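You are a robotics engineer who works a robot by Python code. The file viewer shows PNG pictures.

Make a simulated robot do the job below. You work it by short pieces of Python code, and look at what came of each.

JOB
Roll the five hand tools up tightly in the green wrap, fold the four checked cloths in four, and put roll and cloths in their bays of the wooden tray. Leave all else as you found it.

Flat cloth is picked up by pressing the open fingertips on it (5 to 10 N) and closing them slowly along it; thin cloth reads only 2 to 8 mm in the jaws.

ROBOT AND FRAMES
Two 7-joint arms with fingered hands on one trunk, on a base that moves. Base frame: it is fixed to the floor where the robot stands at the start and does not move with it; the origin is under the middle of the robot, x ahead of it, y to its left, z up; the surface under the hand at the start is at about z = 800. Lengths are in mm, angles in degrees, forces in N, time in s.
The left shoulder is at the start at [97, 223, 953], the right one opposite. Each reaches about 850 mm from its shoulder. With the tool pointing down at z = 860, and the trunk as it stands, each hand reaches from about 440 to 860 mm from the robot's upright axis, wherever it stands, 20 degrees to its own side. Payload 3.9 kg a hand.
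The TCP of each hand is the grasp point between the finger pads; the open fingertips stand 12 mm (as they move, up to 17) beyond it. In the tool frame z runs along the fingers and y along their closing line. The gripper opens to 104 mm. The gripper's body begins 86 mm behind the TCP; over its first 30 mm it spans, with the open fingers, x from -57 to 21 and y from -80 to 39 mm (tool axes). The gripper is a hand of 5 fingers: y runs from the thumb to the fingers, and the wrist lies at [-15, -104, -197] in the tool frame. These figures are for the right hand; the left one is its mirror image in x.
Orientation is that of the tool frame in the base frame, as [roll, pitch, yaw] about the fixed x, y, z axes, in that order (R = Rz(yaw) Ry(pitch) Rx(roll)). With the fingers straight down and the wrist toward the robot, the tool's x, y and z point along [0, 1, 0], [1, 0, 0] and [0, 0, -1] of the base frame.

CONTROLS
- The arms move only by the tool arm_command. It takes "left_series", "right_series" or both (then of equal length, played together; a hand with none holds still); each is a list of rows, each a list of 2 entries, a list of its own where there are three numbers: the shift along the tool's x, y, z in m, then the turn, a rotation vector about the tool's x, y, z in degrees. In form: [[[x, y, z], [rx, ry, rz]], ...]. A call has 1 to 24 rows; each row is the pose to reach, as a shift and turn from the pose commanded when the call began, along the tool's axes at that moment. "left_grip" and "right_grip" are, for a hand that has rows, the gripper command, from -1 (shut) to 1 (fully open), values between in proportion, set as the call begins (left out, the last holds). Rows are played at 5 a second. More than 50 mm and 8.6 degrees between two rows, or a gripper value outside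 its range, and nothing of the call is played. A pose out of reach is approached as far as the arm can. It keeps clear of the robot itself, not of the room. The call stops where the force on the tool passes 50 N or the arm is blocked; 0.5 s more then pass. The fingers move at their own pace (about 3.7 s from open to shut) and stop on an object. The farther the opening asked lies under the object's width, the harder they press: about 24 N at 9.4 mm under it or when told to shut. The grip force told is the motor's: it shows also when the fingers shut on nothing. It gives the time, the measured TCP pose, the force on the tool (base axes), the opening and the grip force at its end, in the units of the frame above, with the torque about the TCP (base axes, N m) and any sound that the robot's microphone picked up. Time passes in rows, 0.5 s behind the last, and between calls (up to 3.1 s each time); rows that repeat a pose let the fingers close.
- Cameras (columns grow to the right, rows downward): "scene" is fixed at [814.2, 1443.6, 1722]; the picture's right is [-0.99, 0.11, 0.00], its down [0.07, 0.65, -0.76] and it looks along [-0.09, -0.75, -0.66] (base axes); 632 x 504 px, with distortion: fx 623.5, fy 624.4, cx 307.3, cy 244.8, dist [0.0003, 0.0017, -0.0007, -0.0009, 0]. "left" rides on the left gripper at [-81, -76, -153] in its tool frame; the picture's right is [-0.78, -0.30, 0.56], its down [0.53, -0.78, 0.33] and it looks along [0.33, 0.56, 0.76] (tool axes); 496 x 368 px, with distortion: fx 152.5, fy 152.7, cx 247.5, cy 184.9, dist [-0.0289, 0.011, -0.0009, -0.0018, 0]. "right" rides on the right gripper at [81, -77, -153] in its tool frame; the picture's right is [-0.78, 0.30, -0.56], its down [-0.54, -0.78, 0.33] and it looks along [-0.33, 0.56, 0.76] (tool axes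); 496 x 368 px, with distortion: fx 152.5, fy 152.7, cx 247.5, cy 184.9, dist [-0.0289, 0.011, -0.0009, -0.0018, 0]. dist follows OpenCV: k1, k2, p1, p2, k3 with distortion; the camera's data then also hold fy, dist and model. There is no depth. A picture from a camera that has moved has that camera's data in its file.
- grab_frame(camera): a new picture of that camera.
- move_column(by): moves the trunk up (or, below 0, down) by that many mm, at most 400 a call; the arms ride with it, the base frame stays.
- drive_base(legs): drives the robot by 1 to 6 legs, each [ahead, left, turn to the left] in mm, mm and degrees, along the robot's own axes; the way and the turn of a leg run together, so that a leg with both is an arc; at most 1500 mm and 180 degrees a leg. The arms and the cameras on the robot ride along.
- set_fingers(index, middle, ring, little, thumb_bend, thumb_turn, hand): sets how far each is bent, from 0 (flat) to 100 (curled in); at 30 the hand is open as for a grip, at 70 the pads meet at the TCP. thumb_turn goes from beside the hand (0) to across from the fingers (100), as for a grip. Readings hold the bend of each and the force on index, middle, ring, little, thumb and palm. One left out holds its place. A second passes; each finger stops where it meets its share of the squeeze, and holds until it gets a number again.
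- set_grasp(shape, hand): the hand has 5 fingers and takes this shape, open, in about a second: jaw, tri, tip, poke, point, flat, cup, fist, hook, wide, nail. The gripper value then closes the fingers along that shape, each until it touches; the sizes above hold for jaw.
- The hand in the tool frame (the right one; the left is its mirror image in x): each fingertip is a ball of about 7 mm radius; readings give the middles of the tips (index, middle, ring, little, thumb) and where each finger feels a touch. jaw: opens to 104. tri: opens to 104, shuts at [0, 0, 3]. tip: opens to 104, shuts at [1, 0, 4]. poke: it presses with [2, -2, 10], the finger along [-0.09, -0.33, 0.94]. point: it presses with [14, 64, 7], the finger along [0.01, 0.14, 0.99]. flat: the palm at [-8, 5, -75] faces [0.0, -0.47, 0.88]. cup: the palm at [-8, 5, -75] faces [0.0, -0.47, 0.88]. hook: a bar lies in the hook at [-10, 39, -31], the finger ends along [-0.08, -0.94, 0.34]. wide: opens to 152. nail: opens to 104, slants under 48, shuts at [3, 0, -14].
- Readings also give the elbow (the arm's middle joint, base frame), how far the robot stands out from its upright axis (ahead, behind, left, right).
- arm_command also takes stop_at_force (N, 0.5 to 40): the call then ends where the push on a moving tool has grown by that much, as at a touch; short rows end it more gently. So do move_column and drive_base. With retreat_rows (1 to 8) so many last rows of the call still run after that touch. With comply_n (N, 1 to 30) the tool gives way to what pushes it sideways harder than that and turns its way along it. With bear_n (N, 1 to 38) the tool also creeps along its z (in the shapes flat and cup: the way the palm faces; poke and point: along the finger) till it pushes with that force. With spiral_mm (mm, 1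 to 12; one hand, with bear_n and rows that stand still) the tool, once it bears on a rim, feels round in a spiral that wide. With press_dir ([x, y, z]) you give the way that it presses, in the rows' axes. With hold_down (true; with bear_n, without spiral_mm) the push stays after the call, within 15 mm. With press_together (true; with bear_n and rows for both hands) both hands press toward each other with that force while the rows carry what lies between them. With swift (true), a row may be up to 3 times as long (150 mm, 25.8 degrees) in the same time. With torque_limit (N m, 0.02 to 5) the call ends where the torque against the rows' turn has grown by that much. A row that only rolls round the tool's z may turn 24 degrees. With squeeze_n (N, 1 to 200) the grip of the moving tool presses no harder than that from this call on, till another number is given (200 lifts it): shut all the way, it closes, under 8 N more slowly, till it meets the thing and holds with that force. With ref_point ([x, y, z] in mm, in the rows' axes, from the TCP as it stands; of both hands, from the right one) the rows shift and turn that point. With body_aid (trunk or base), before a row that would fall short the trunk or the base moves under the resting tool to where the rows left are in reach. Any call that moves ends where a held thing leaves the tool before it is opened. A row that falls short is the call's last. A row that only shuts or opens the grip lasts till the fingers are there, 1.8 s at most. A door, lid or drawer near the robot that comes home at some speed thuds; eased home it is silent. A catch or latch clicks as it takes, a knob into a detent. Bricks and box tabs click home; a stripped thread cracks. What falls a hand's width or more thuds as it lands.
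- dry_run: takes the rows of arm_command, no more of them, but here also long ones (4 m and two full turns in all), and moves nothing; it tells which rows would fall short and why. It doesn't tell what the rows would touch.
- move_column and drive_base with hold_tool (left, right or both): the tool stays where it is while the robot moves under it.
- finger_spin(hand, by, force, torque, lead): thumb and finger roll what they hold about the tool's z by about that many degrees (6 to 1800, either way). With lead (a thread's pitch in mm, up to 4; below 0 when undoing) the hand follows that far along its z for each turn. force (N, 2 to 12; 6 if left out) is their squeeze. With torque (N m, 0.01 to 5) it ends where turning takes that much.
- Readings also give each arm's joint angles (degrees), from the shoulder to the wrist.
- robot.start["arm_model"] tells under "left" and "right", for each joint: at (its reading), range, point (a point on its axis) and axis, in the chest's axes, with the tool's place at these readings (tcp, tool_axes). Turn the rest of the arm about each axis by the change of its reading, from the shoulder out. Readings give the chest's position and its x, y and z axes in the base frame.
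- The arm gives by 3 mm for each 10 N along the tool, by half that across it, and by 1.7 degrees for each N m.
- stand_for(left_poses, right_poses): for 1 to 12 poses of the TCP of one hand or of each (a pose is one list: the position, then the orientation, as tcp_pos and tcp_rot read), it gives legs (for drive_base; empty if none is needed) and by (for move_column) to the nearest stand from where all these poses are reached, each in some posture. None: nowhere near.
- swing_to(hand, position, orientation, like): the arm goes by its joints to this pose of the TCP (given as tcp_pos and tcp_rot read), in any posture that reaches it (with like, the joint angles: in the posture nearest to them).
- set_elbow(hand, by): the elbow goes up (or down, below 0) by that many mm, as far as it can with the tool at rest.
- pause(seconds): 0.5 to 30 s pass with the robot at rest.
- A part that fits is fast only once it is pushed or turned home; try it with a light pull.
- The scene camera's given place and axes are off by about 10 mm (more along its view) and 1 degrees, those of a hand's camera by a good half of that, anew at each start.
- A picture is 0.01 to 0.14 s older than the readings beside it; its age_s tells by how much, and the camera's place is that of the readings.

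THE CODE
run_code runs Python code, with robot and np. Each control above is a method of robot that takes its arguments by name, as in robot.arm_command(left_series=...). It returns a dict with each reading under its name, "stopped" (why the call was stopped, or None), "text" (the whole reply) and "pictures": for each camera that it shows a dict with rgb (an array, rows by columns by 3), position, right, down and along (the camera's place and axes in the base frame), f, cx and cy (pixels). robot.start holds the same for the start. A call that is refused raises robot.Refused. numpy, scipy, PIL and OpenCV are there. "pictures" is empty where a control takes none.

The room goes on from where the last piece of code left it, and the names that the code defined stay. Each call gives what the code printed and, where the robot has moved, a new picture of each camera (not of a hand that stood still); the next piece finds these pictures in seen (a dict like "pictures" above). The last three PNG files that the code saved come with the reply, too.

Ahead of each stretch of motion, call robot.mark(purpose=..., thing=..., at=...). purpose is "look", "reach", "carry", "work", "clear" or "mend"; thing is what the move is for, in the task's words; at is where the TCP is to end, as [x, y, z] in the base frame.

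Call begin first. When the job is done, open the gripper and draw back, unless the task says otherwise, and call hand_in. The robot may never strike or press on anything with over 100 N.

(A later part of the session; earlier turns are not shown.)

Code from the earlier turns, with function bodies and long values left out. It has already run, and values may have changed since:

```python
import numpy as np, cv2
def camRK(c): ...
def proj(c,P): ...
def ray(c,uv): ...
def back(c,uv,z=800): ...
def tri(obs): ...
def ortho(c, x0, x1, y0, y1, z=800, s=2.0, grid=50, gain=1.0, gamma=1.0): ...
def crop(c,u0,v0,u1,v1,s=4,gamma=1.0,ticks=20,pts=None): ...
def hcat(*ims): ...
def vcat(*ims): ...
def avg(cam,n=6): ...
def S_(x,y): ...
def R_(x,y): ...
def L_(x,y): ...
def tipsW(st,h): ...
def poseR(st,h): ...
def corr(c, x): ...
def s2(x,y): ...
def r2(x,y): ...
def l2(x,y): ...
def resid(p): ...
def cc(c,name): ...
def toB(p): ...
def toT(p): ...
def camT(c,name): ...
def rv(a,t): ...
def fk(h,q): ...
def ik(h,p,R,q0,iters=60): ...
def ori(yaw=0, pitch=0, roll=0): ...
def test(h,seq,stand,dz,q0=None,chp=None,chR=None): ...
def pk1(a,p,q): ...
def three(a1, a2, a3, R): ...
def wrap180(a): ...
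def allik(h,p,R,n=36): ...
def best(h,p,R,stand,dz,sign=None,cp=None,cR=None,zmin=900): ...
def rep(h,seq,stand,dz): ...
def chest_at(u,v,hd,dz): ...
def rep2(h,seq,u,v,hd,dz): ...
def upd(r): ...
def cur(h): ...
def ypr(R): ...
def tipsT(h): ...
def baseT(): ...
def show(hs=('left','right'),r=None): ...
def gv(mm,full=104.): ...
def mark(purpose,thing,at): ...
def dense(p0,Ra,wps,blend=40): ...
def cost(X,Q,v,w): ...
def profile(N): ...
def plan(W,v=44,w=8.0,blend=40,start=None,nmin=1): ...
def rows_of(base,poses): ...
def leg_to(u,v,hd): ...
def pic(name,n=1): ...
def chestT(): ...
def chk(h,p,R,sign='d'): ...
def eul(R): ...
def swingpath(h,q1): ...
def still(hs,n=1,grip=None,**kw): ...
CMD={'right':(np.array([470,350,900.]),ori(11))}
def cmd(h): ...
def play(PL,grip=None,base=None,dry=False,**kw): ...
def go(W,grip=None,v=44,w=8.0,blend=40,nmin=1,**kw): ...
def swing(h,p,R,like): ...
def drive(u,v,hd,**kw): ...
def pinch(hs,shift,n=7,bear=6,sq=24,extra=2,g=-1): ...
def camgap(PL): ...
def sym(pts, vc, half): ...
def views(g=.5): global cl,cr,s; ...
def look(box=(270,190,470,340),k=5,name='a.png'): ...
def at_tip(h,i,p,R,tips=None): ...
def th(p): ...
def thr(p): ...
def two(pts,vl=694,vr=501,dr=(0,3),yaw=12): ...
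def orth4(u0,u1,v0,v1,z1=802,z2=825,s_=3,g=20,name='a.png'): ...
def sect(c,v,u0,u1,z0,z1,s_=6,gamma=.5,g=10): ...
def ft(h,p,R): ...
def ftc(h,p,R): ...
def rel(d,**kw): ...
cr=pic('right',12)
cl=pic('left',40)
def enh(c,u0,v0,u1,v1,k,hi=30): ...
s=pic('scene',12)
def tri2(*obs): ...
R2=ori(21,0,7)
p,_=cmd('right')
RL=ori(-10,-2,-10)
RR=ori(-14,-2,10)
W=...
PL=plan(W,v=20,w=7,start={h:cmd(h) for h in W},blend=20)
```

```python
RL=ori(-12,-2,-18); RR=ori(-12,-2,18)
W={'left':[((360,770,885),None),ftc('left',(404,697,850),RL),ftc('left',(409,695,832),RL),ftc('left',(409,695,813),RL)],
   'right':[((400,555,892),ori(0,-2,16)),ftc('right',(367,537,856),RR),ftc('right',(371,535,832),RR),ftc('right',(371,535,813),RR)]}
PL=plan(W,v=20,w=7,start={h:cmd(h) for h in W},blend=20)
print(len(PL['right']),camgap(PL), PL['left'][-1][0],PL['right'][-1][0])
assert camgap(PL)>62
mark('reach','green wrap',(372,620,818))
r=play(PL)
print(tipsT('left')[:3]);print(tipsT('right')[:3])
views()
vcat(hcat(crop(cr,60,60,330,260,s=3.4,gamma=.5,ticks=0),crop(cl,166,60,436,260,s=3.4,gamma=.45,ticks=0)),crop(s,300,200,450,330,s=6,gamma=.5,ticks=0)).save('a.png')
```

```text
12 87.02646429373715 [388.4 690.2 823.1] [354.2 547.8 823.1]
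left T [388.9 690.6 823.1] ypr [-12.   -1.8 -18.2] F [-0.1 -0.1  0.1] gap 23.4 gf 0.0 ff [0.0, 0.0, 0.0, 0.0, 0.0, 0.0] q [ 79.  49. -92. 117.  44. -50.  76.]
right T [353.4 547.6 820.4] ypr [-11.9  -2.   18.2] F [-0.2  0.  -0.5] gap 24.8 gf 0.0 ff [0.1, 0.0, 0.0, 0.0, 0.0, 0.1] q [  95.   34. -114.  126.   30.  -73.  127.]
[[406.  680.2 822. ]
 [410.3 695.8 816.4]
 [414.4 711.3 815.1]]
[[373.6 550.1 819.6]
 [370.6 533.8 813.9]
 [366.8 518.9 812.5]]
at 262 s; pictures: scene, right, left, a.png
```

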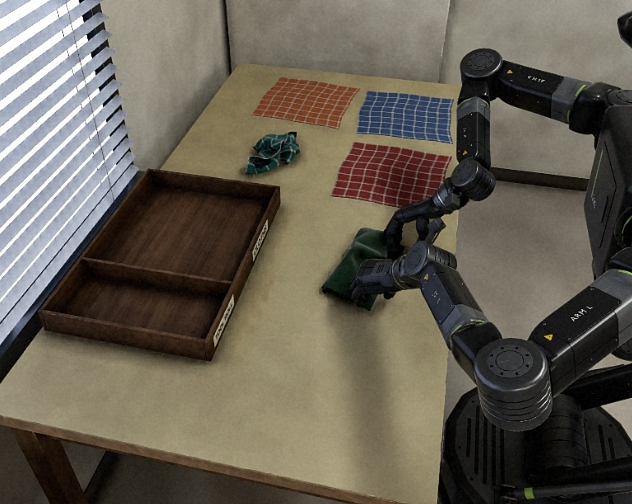

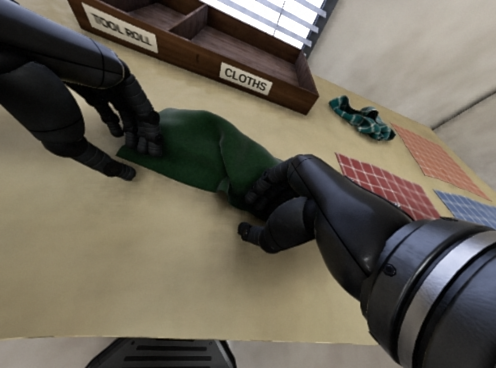

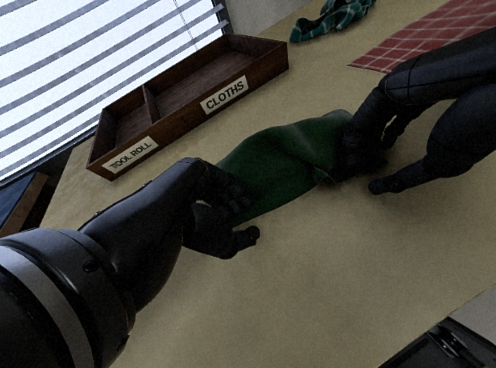

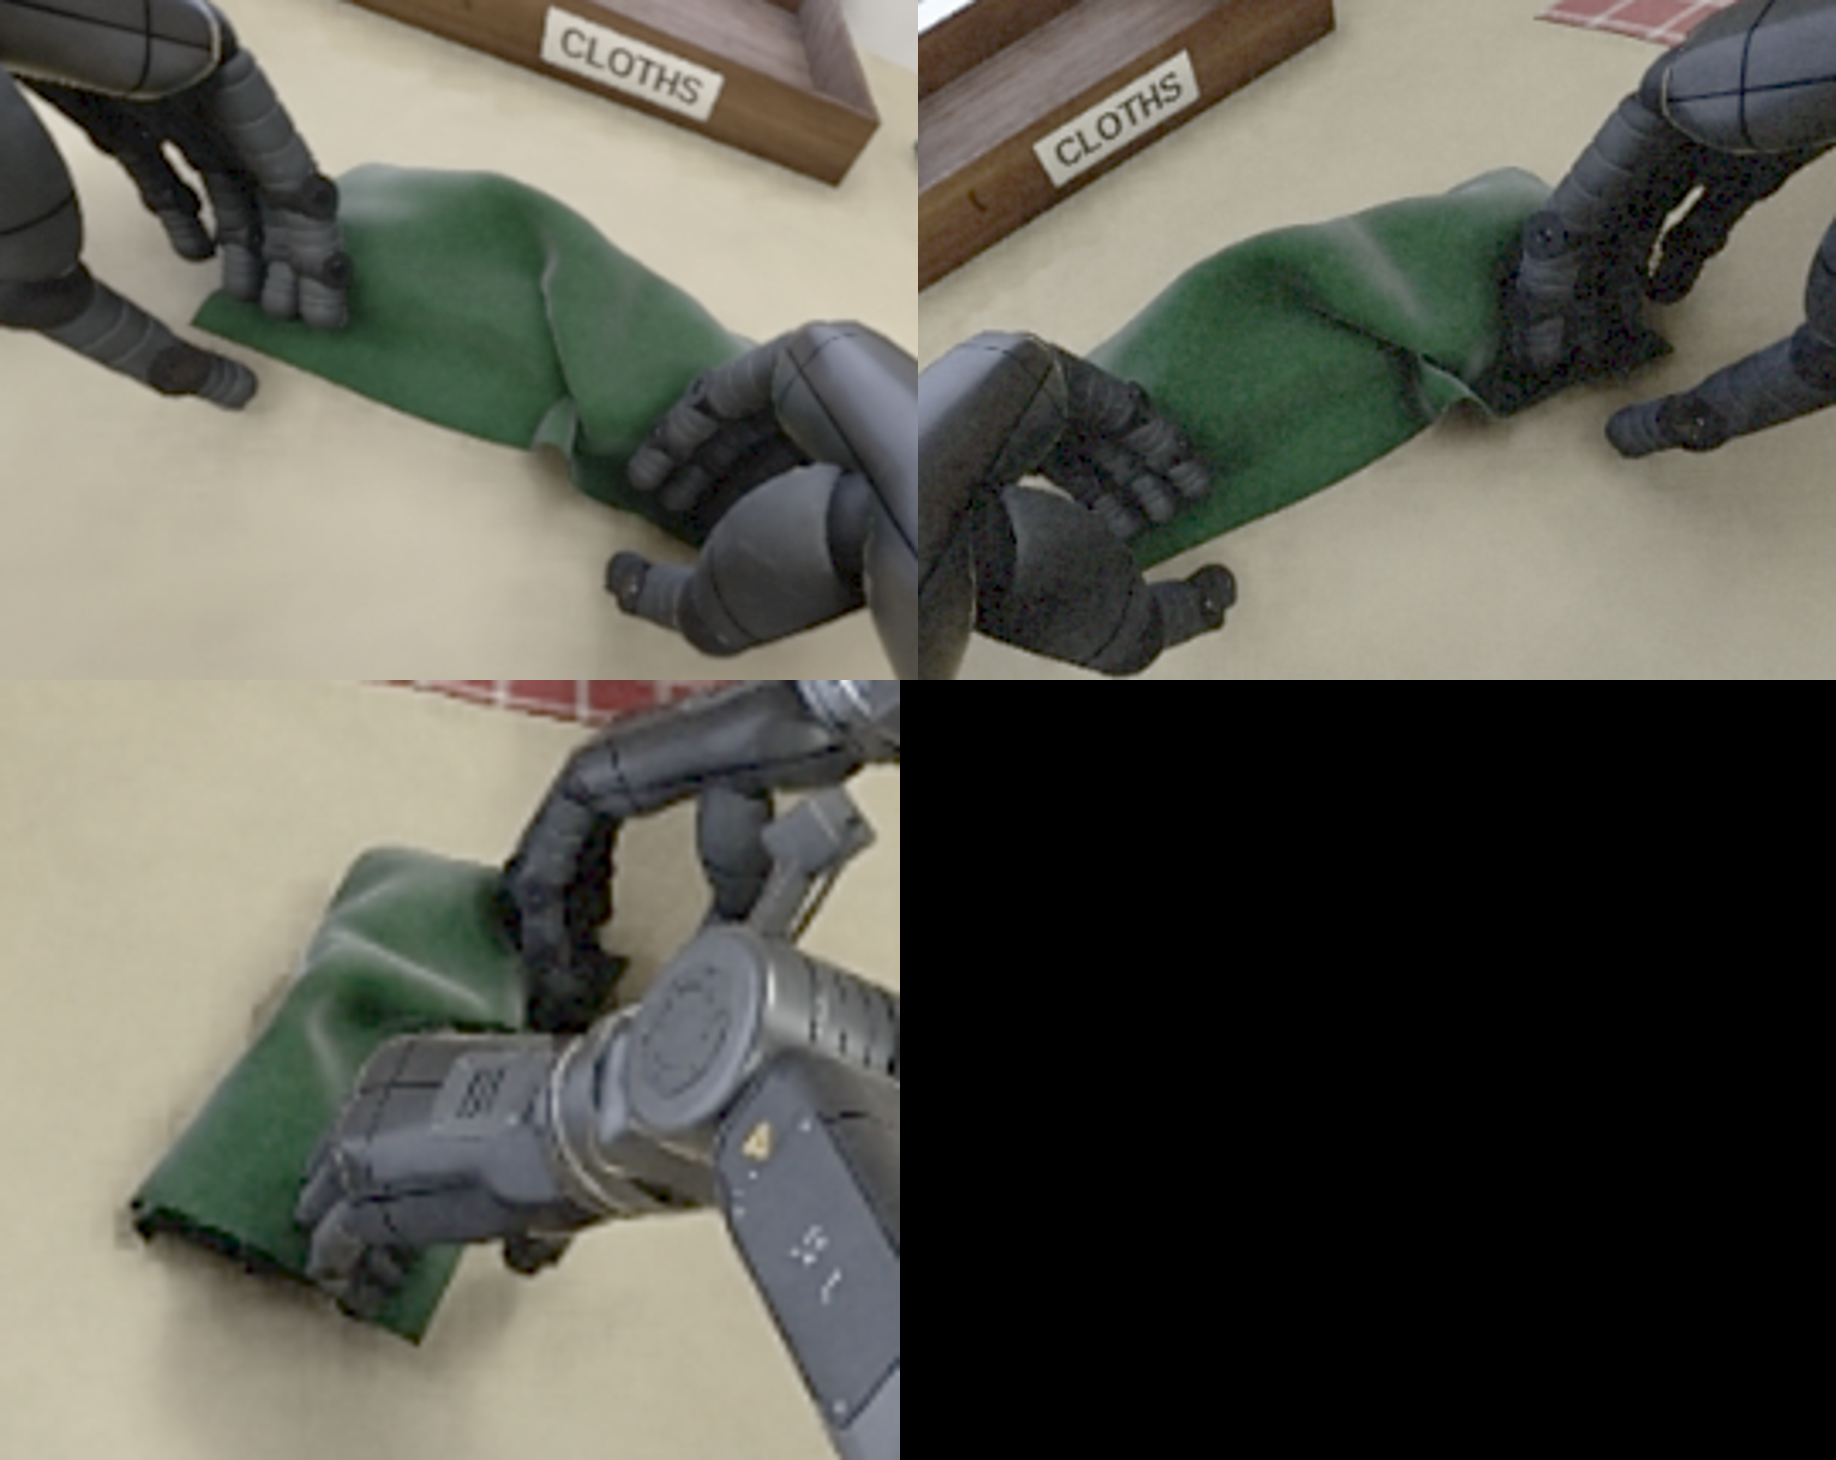

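```python
mark('work','green wrap',(322,628,816))
r=rel({'left':(0,0,-5),'right':(0,0,-2.5)},v=6)
still(['left','right'],3,bear_n=3); CMD.clear()
W={}
for h,d,R1 in (('left',(-68,22,0),ori(-4,-2,-18)),('right',(-42,-3,0),ori(-2,-2,18))):
    t=tipsT(h)[2]; W[h]=[at_tip(h,2,t+d,R1)]
PL=plan(W,v=8,start={h:cur(h) for h in W})
print(len(PL['right']),camgap(PL))
r=play(PL,bear_n=3)
print(tipsT('left')[:3]);print(tipsT('right')[:3])
views()
vcat(hcat(crop(cr,60,60,330,260,s=3.4,gamma=.5,ticks=0),crop(cl,166,60,436,260,s=3.4,gamma=.45,ticks=0)),crop(s,300,200,450,330,s=6,gamma=.5,ticks=0)).save('a.png')
orth4(290,500,450,770,z1=803,z2=825,s_=2.8,name='b.png')
```

```text
left T [389.1 691.1 818.2] ypr [-12.   -1.8 -18.2] F [0.  0.2 0.4] gap 23.4 gf 0.0 ff [0.0, 0.1, 0.0, 0.0, 0.1, 0.0] q [ 79.  49. -92. 116.  43. -49.  76.]
right T [353.3 547.8 818.4] ypr [-11.9  -2.   18.2] F [ 0.   0.  -0.4] gap 24.8 gf 0.1 ff [0.0, 0.0, 0.0, 0.1, 0.0, 0.0] q [  95.   34. -114.  126.   30.  -73.  127.]
left T [389.6 689.1 816.4] ypr [-11.9  -2.  -18.1] F [-0.2  0.3  4. ] gap 23.4 gf 0.0 ff [0.0, 0.1, 2.3, 0.0, 0.0, 0.0] q [ 78.  49. -92. 116.  43. -49.  76.]
right T [354.3 548.1 816.1] ypr [-11.9  -2.2  18.1] F [-0.6 -1.   3.8] gap 25.2 gf 0.1 ff [0.0, 0.1, 1.9, 0.0, 0.0, 0.0] q [  94.   33. -114.  125.   30.  -73.  127.]
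10 88.15646366614351
left T [324.9 707.3 816.9] ypr [ -4.   -2.3 -18. ] F [ 2.  -0.2  5.8] gap 23.4 gf 0.0 ff [0.0, 0.0, 4.0, 0.0, 0.0, 0.0] q [ 72.  55. -90. 132.  29. -61.  91.]
right T [308.5 543.1 816.2] ypr [-2.2 -2.2 17.7] F [1.1 0.1 3.3] gap 25.5 gf 0.1 ff [0.0, 0.1, 1.5, 0.1, 0.0, 0.0] q [  94.   38. -116.  133.   25.  -70.  122.]
[[343.3 699.5 815.9]
 [345.4 715.5 810.4]
 [347.3 731.4 809.4]]
[[328.  549.  815.4]
 [327.7 532.3 809.9]
 [326.5 517.  808.6]]
at 266 s; pictures: scene, right, left, a.png, b.png
```

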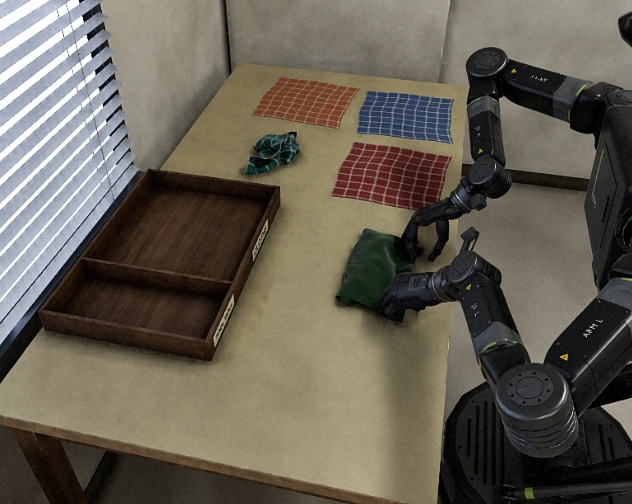

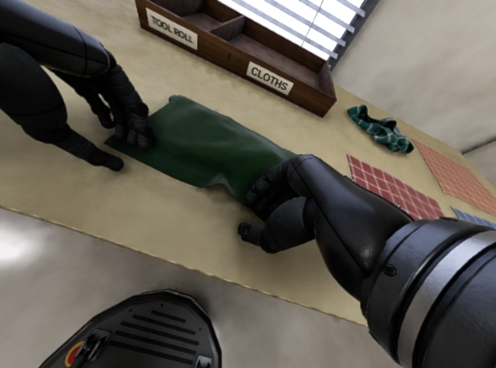

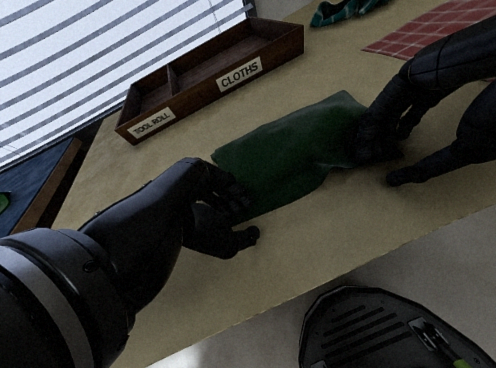

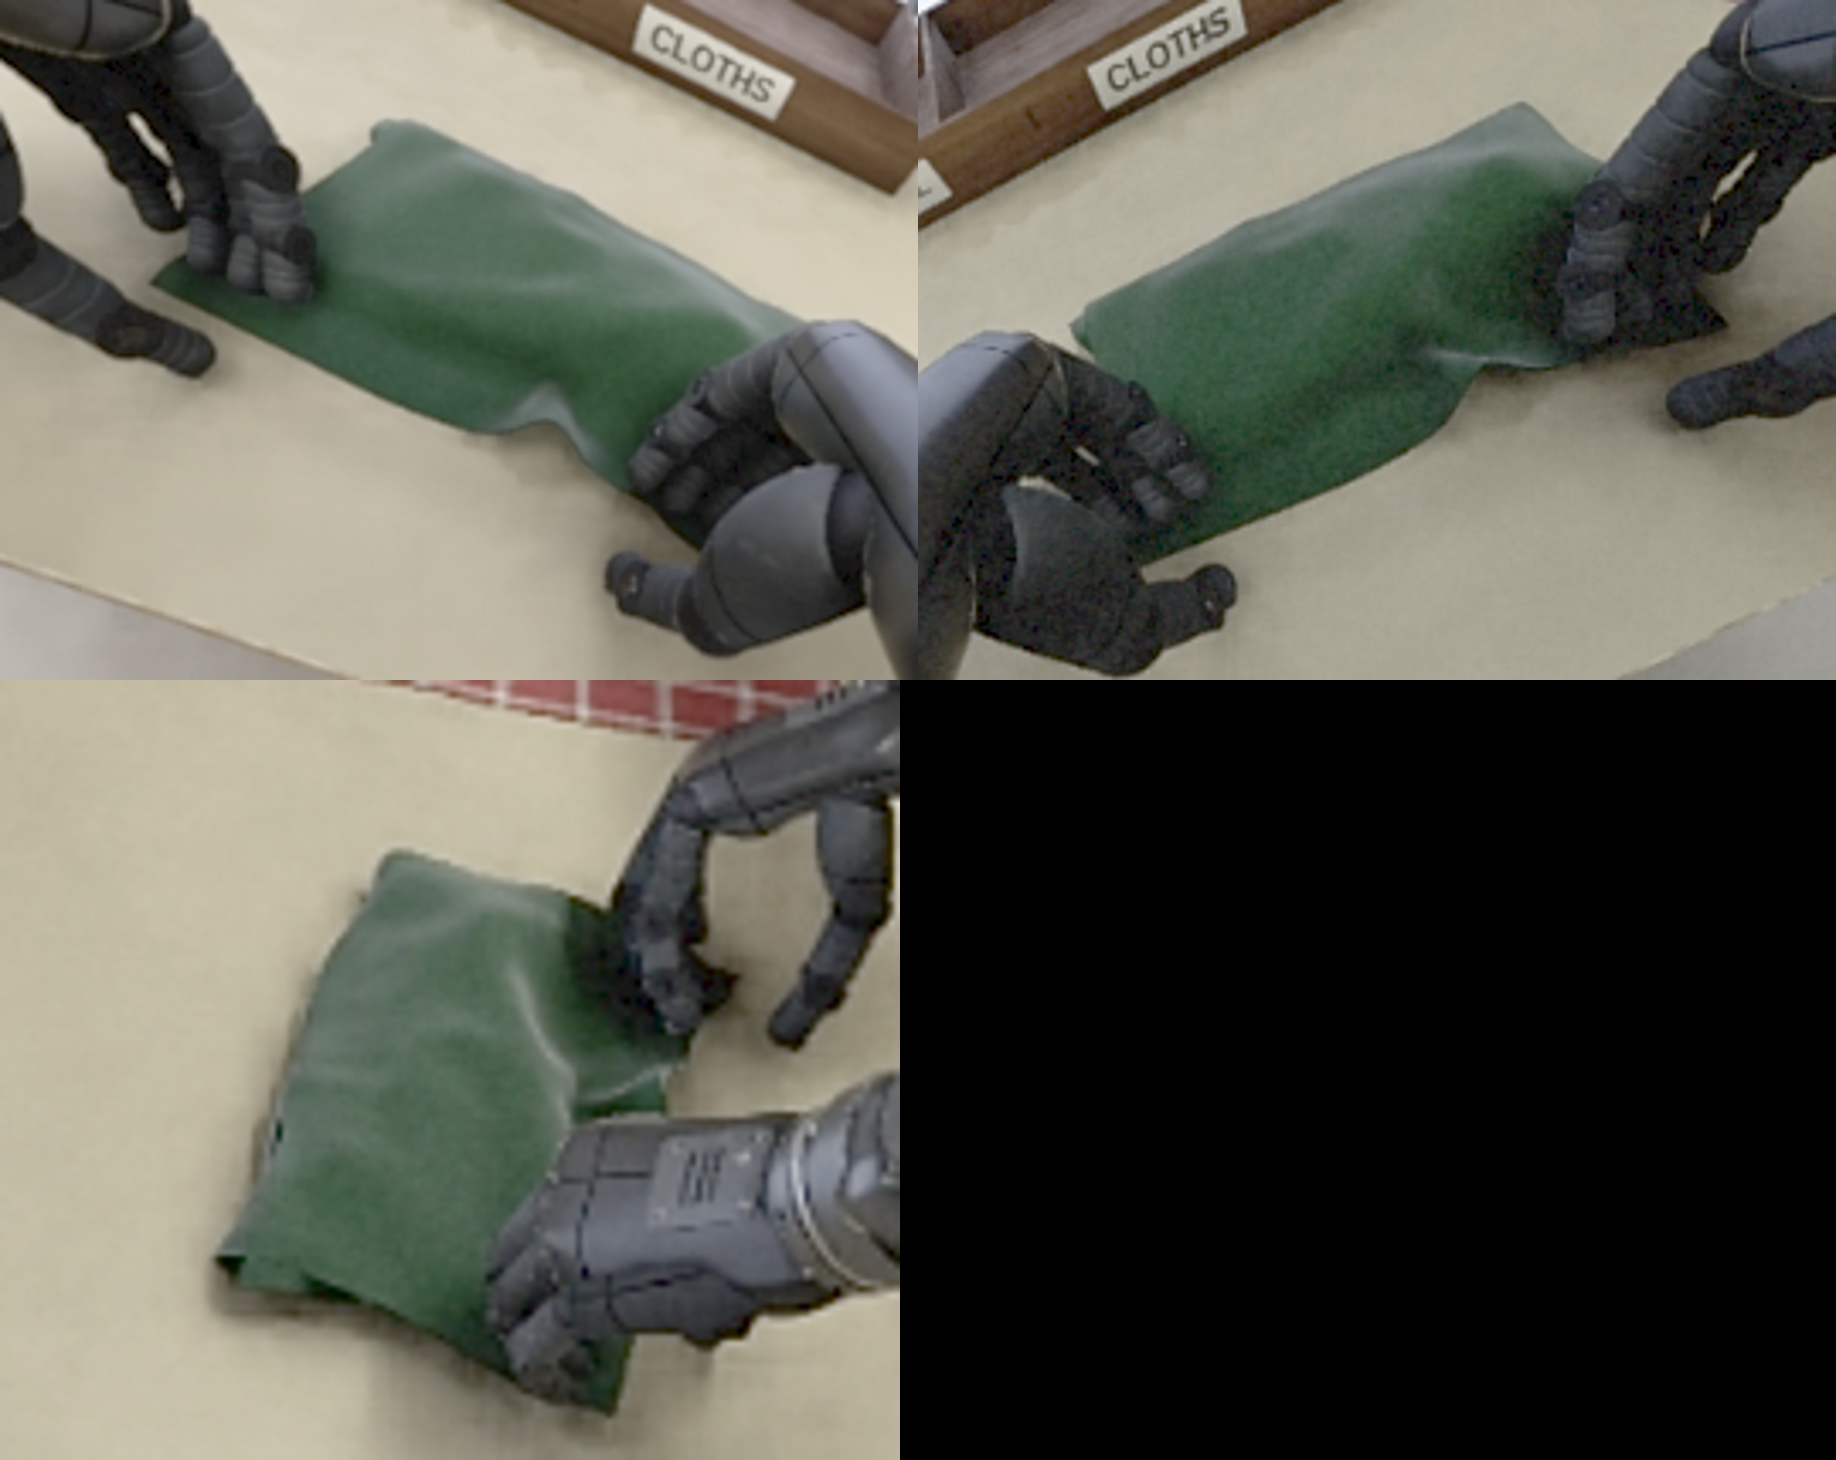

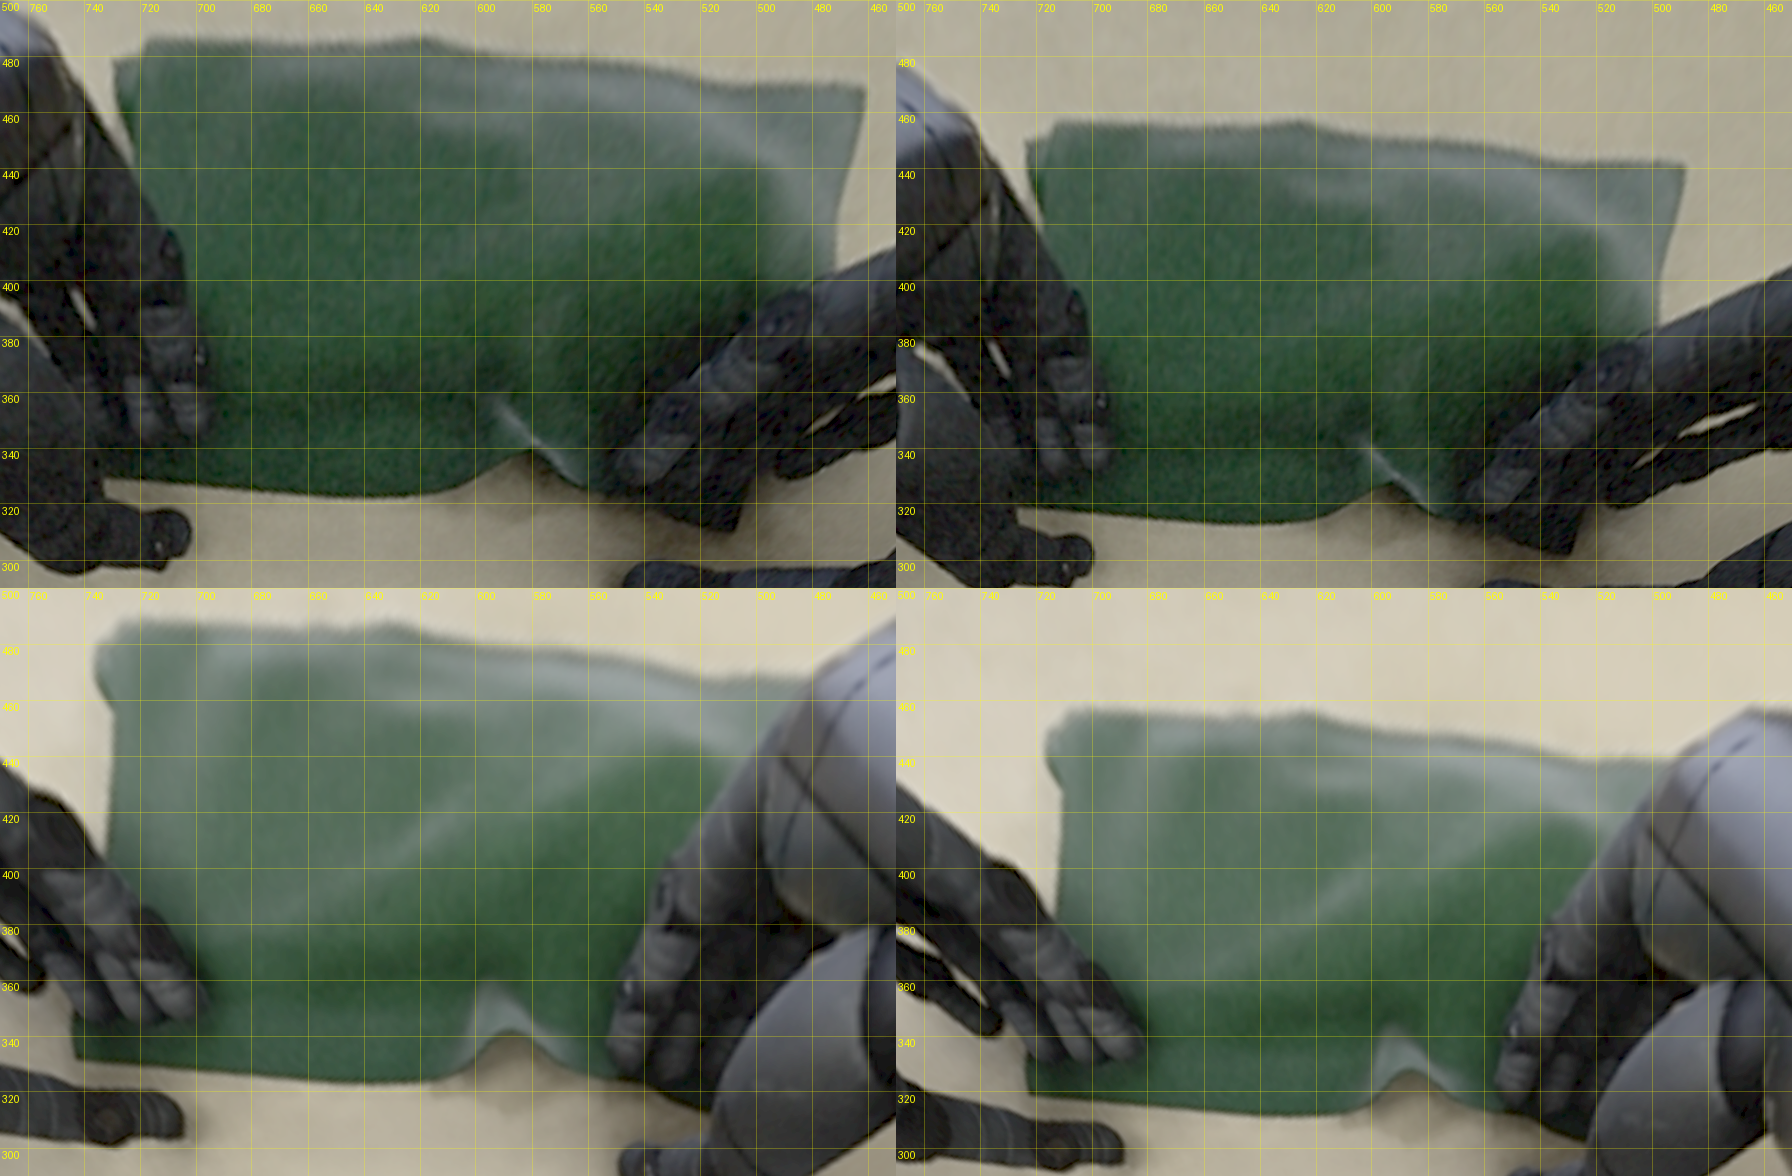

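```python
CMD.clear()
W={h:[(cur(h)[0]+d,cur(h)[1])] for h,d in (('left',np.array([-3,3,0.])),('right',np.array([-5,-9,0.])))}
r=play(plan(W,v=4,start={h:cur(h) for h in W}),bear_n=3); CMD.clear()
pl,Rl=cur('left'); pr,Rr=cur('right')
Rg=ori(-3,0,7)
W={'right':[(pr+[-2,0,45],Rr),((350,570,888),None),((436,614,886),Rg),((440,617,866),Rg)],
   'left':[(pl+[-2,6,42],Rl),((330,800,890),ori(-4,0,-12)),((335,870,892),ori(-3,0,-8))]}
PL=plan(W,v=15,start={h:cur(h) for h in W},blend=20)
print(len(PL['right']),camgap(PL))
assert camgap(PL)>60
mark('reach','green wrap',(440,617,862))
r=play(PL,grip={'right':gv(80)})
print(tipsT('right'))
views()
vcat(hcat(crop(cr,100,100,400,330,s=3,gamma=.5,ticks=0),crop(cl,246,30,496,260,s=3,gamma=.45,ticks=0)),hcat(crop(s,300,200,450,330,s=6,gamma=.5,ticks=0),sect(s,732,330,490,785,860,s_=5,gamma=.4))).save('a.png')
orth4(290,500,450,770,z1=803,z2=825,s_=2.8,name='b.png')
```

```text
left T [320.6 710.9 816.8] ypr [ -4.   -1.9 -18.1] F [ 1.  -1.1  2.4] gap 23.4 gf 0.1 ff [0.0, 0.0, 0.9, 0.0, 0.1, 0.0] q [ 71.  56. -90. 132.  30. -61.  91.]
right T [302.8 535.5 816.3] ypr [-2.1 -2.2 17.7] F [0.4 0.7 5.1] gap 25.5 gf 0.1 ff [0.0, 0.0, 2.4, 0.0, 0.0, 0.1] q [  94.   40. -116.  135.   24.  -70.  122.]
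17 120.17687267566357
right T [440.1 616.  863. ] ypr [-3.2  0.2  7.4] F [-0.2 -0.2 -0.3] gap 79.8 gf 0.1 ff [0.0, 0.1, 0.0, 0.0, 0.1, 0.0] q [ 103.   17. -109.   99.   55.  -66.  101.]
left T [334.9 870.3 890.9] ypr [-3.1 -0.1 -8.1] F [-0.  -0.2  0. ] gap 23.4 gf 0.0 ff [0.0, 0.1, 0.1, 0.1, 0.0, 0.1] q [ 84.  79. -84. 131.  59. -59.  59.]
[[487.7 620.  860.1]
 [486.7 603.1 858. ]
 [486.5 585.4 858.9]
 [486.1 569.5 871.3]
 [392.7 619.8 859.7]]
at 272 s; pictures: scene, right, left, a.png, b.png
```

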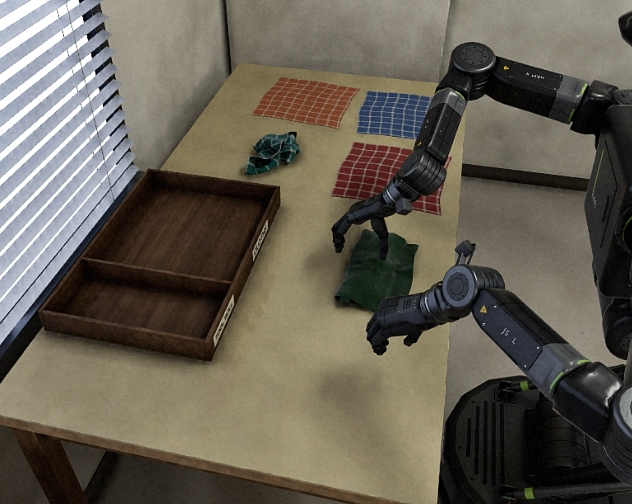

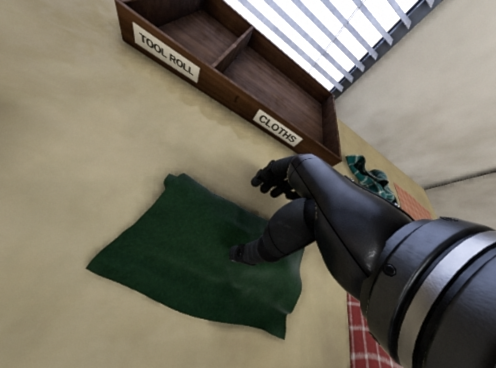

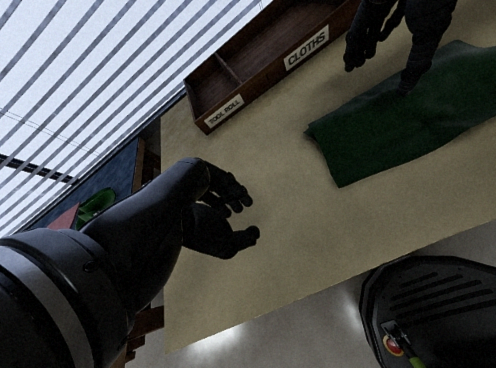

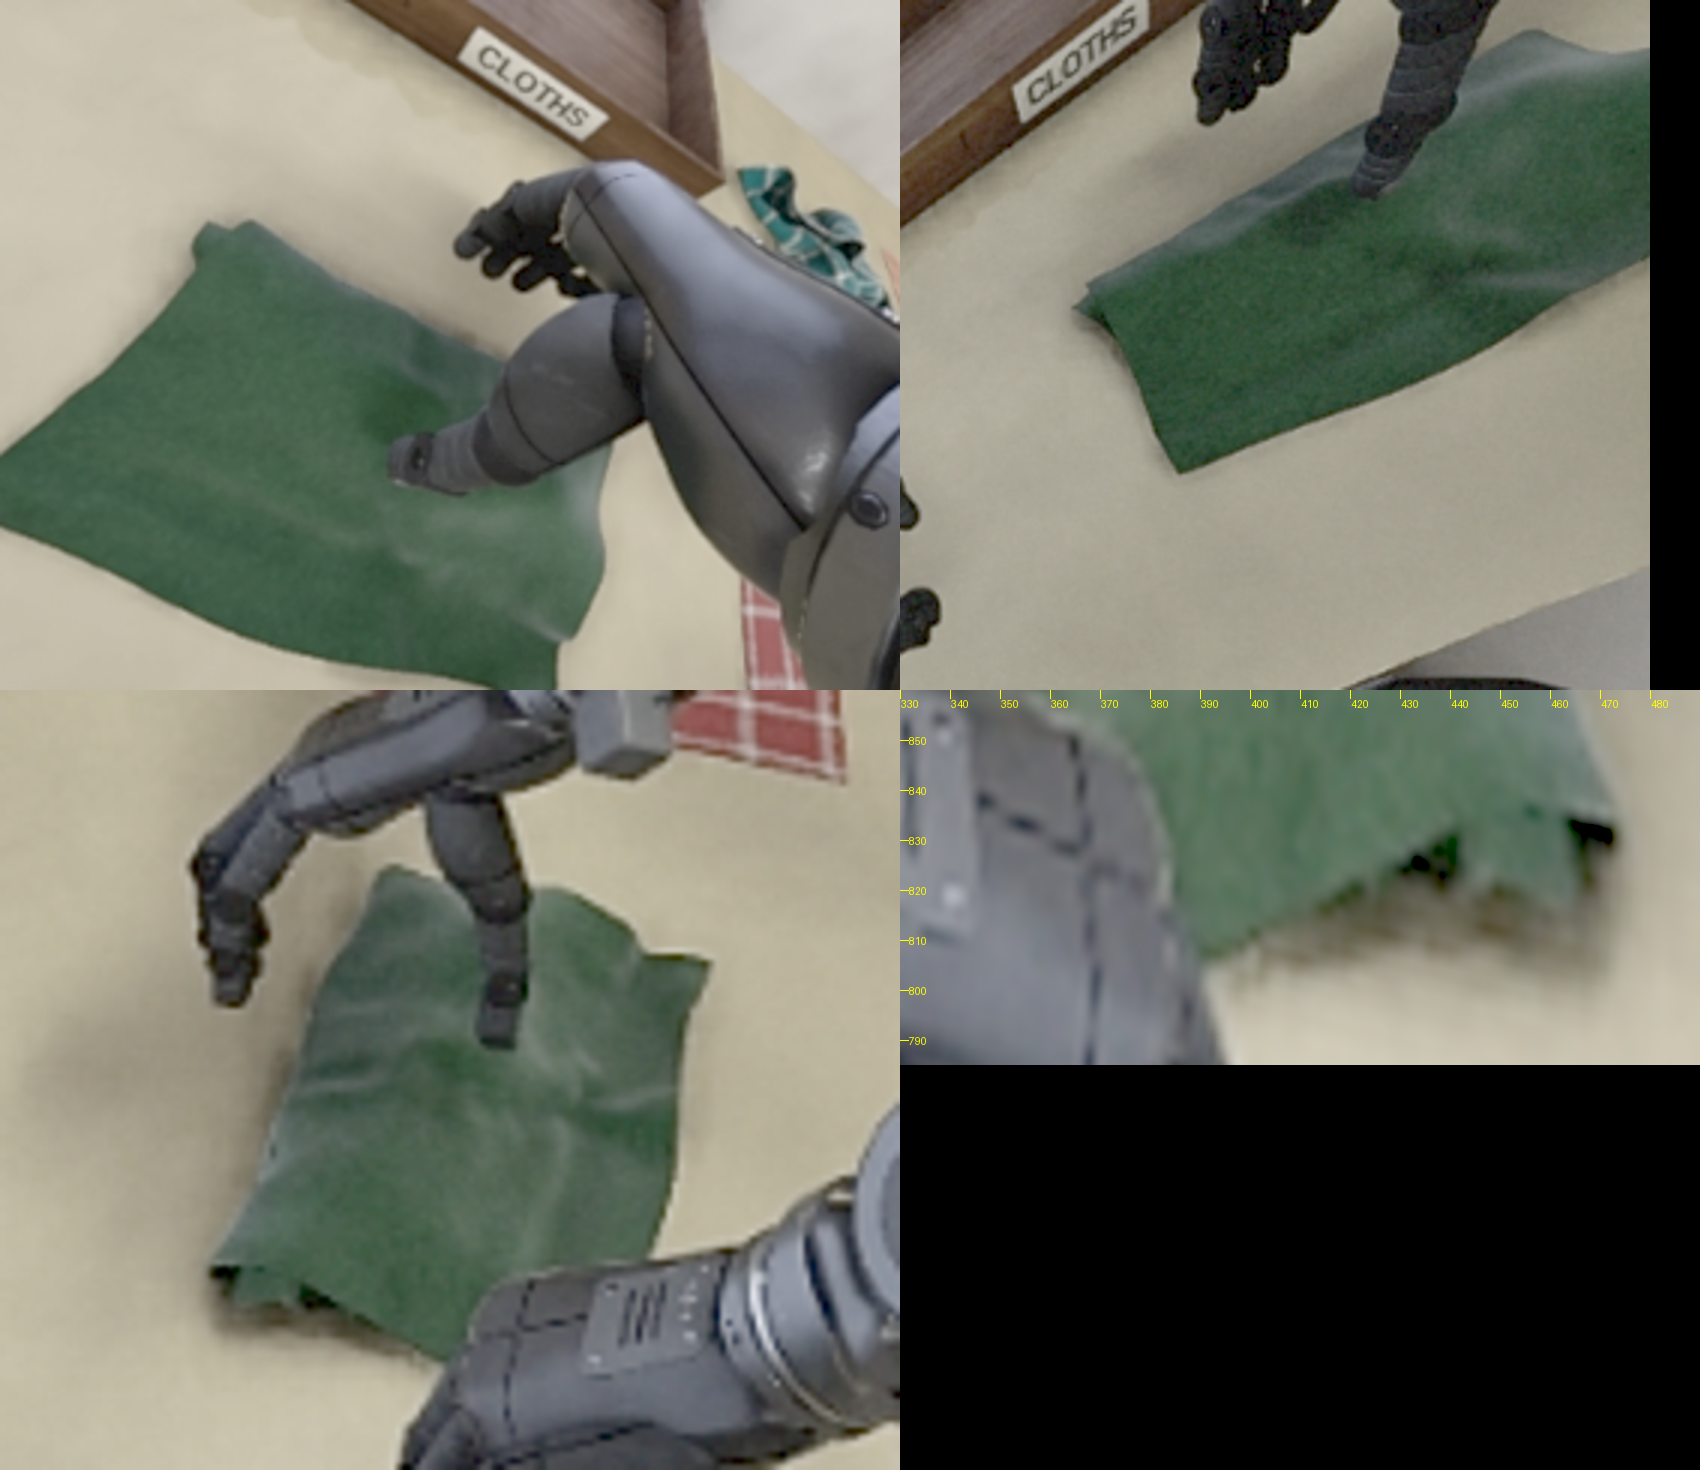

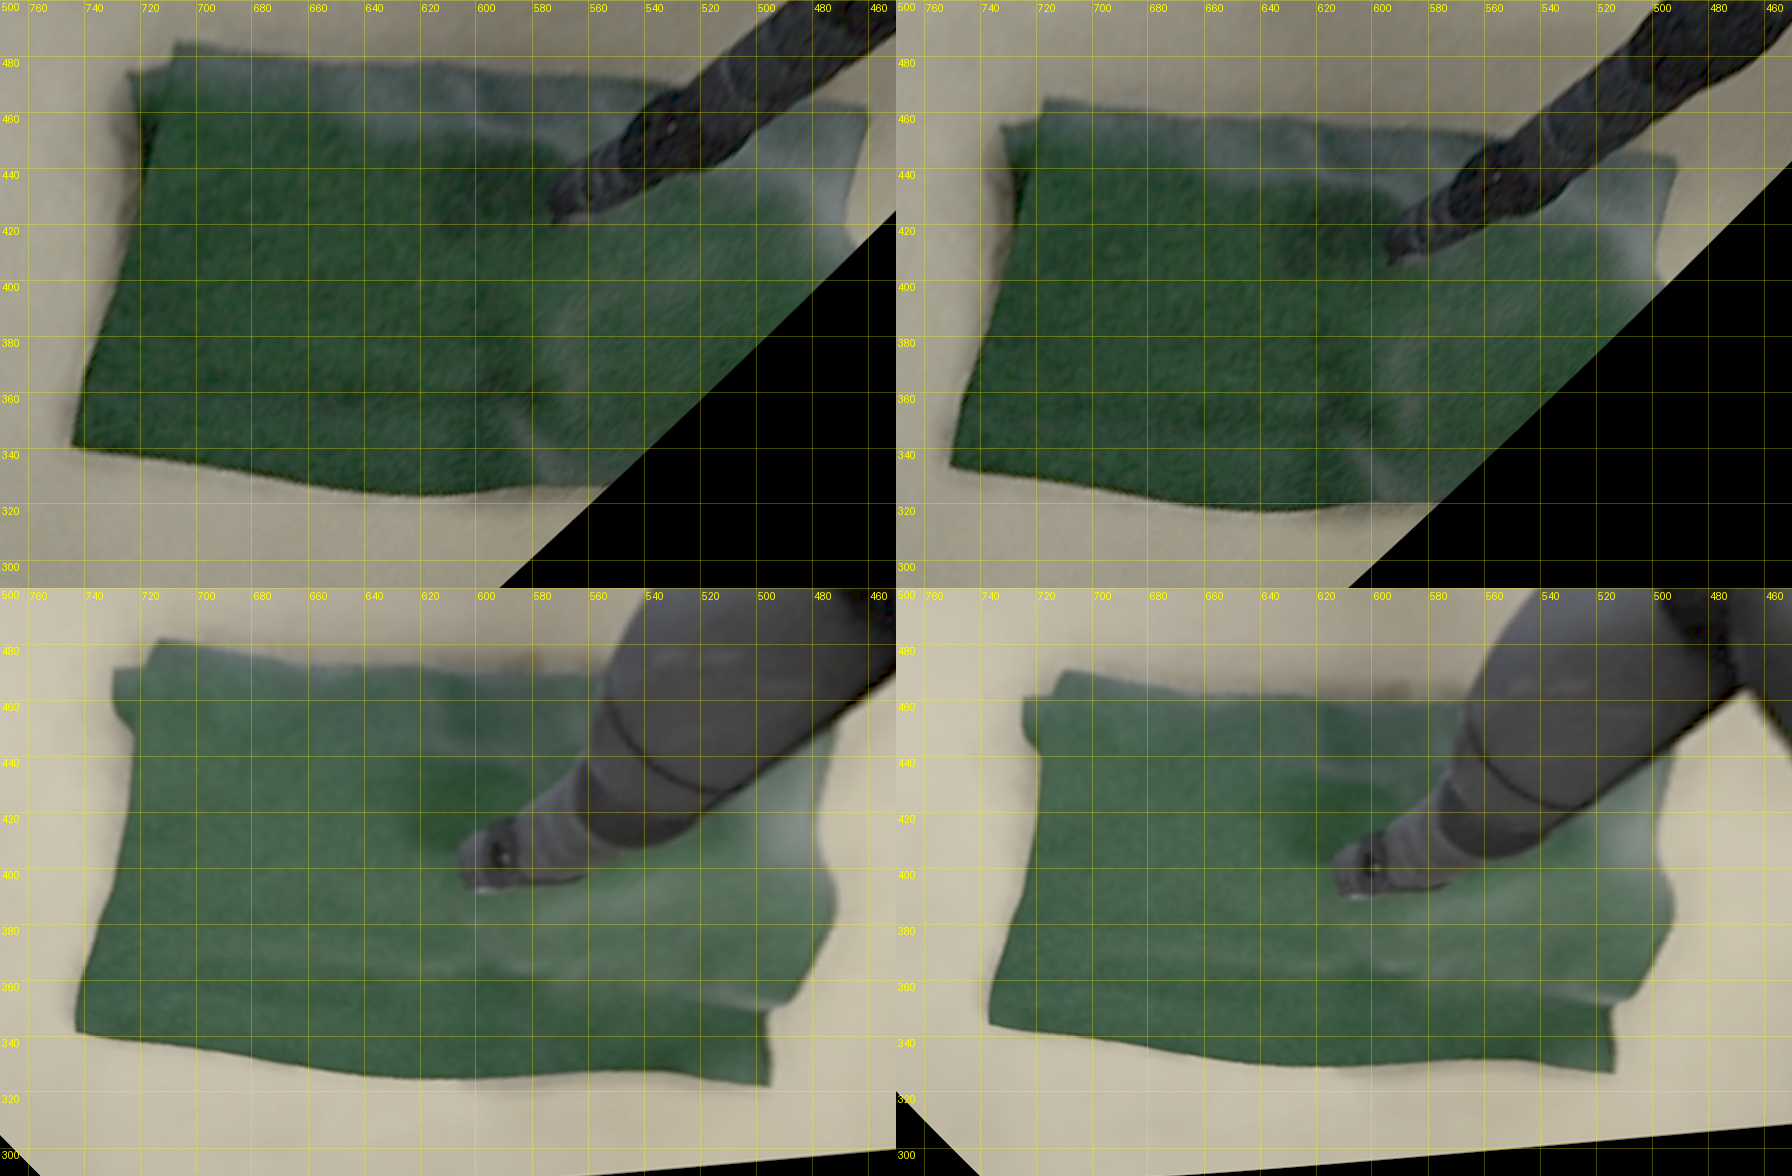

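```python
Rg=ori(-3,-0.5,7)
mark('reach','green wrap',(449,617,814))
r=go({'right':[((449,617,848),Rg),((449,617,815.5),Rg)]},v=6,blend=10,stop_at_force=3)
print(r['stopped']); print(tipsT('right'))
views()
vcat(hcat(crop(cr,100,100,400,330,s=3,gamma=.5,ticks=0),crop(cl,246,30,496,260,s=3,gamma=.45,ticks=0)),hcat(crop(s,300,200,450,330,s=6,gamma=.5,ticks=0))).save('a.png')
orth4(290,500,450,770,z1=803,z2=825,s_=2.8,name='b.png')
```

```text
STOPPED: stopped in row 8 (right hand): the force on the tool changed by as much as was asked; the commanded pose now lies on the row's line, as far along as the tool got
right T [448.4 615.6 834. ] ypr [-3.3 -0.1  7.5] F [-0.4 -0.3 -0.3] gap 77.3 gf 0.0 ff [0.1, 0.0, 0.1, 0.0, 0.1, 0.0] q [  99.   16. -110.   97.   51.  -64.  102.]
stopped in row 8 (right hand): the force on the tool changed by as much as was asked; the commanded pose now lies on the row's line, as far along as the tool got
[[496.  619.5 831.3]
 [495.  602.5 829.2]
 [494.8 584.8 830.1]
 [494.3 568.9 842.5]
 [401.3 618.7 830.8]]
at 274 s; pictures: scene, right, a.png, b.png
```

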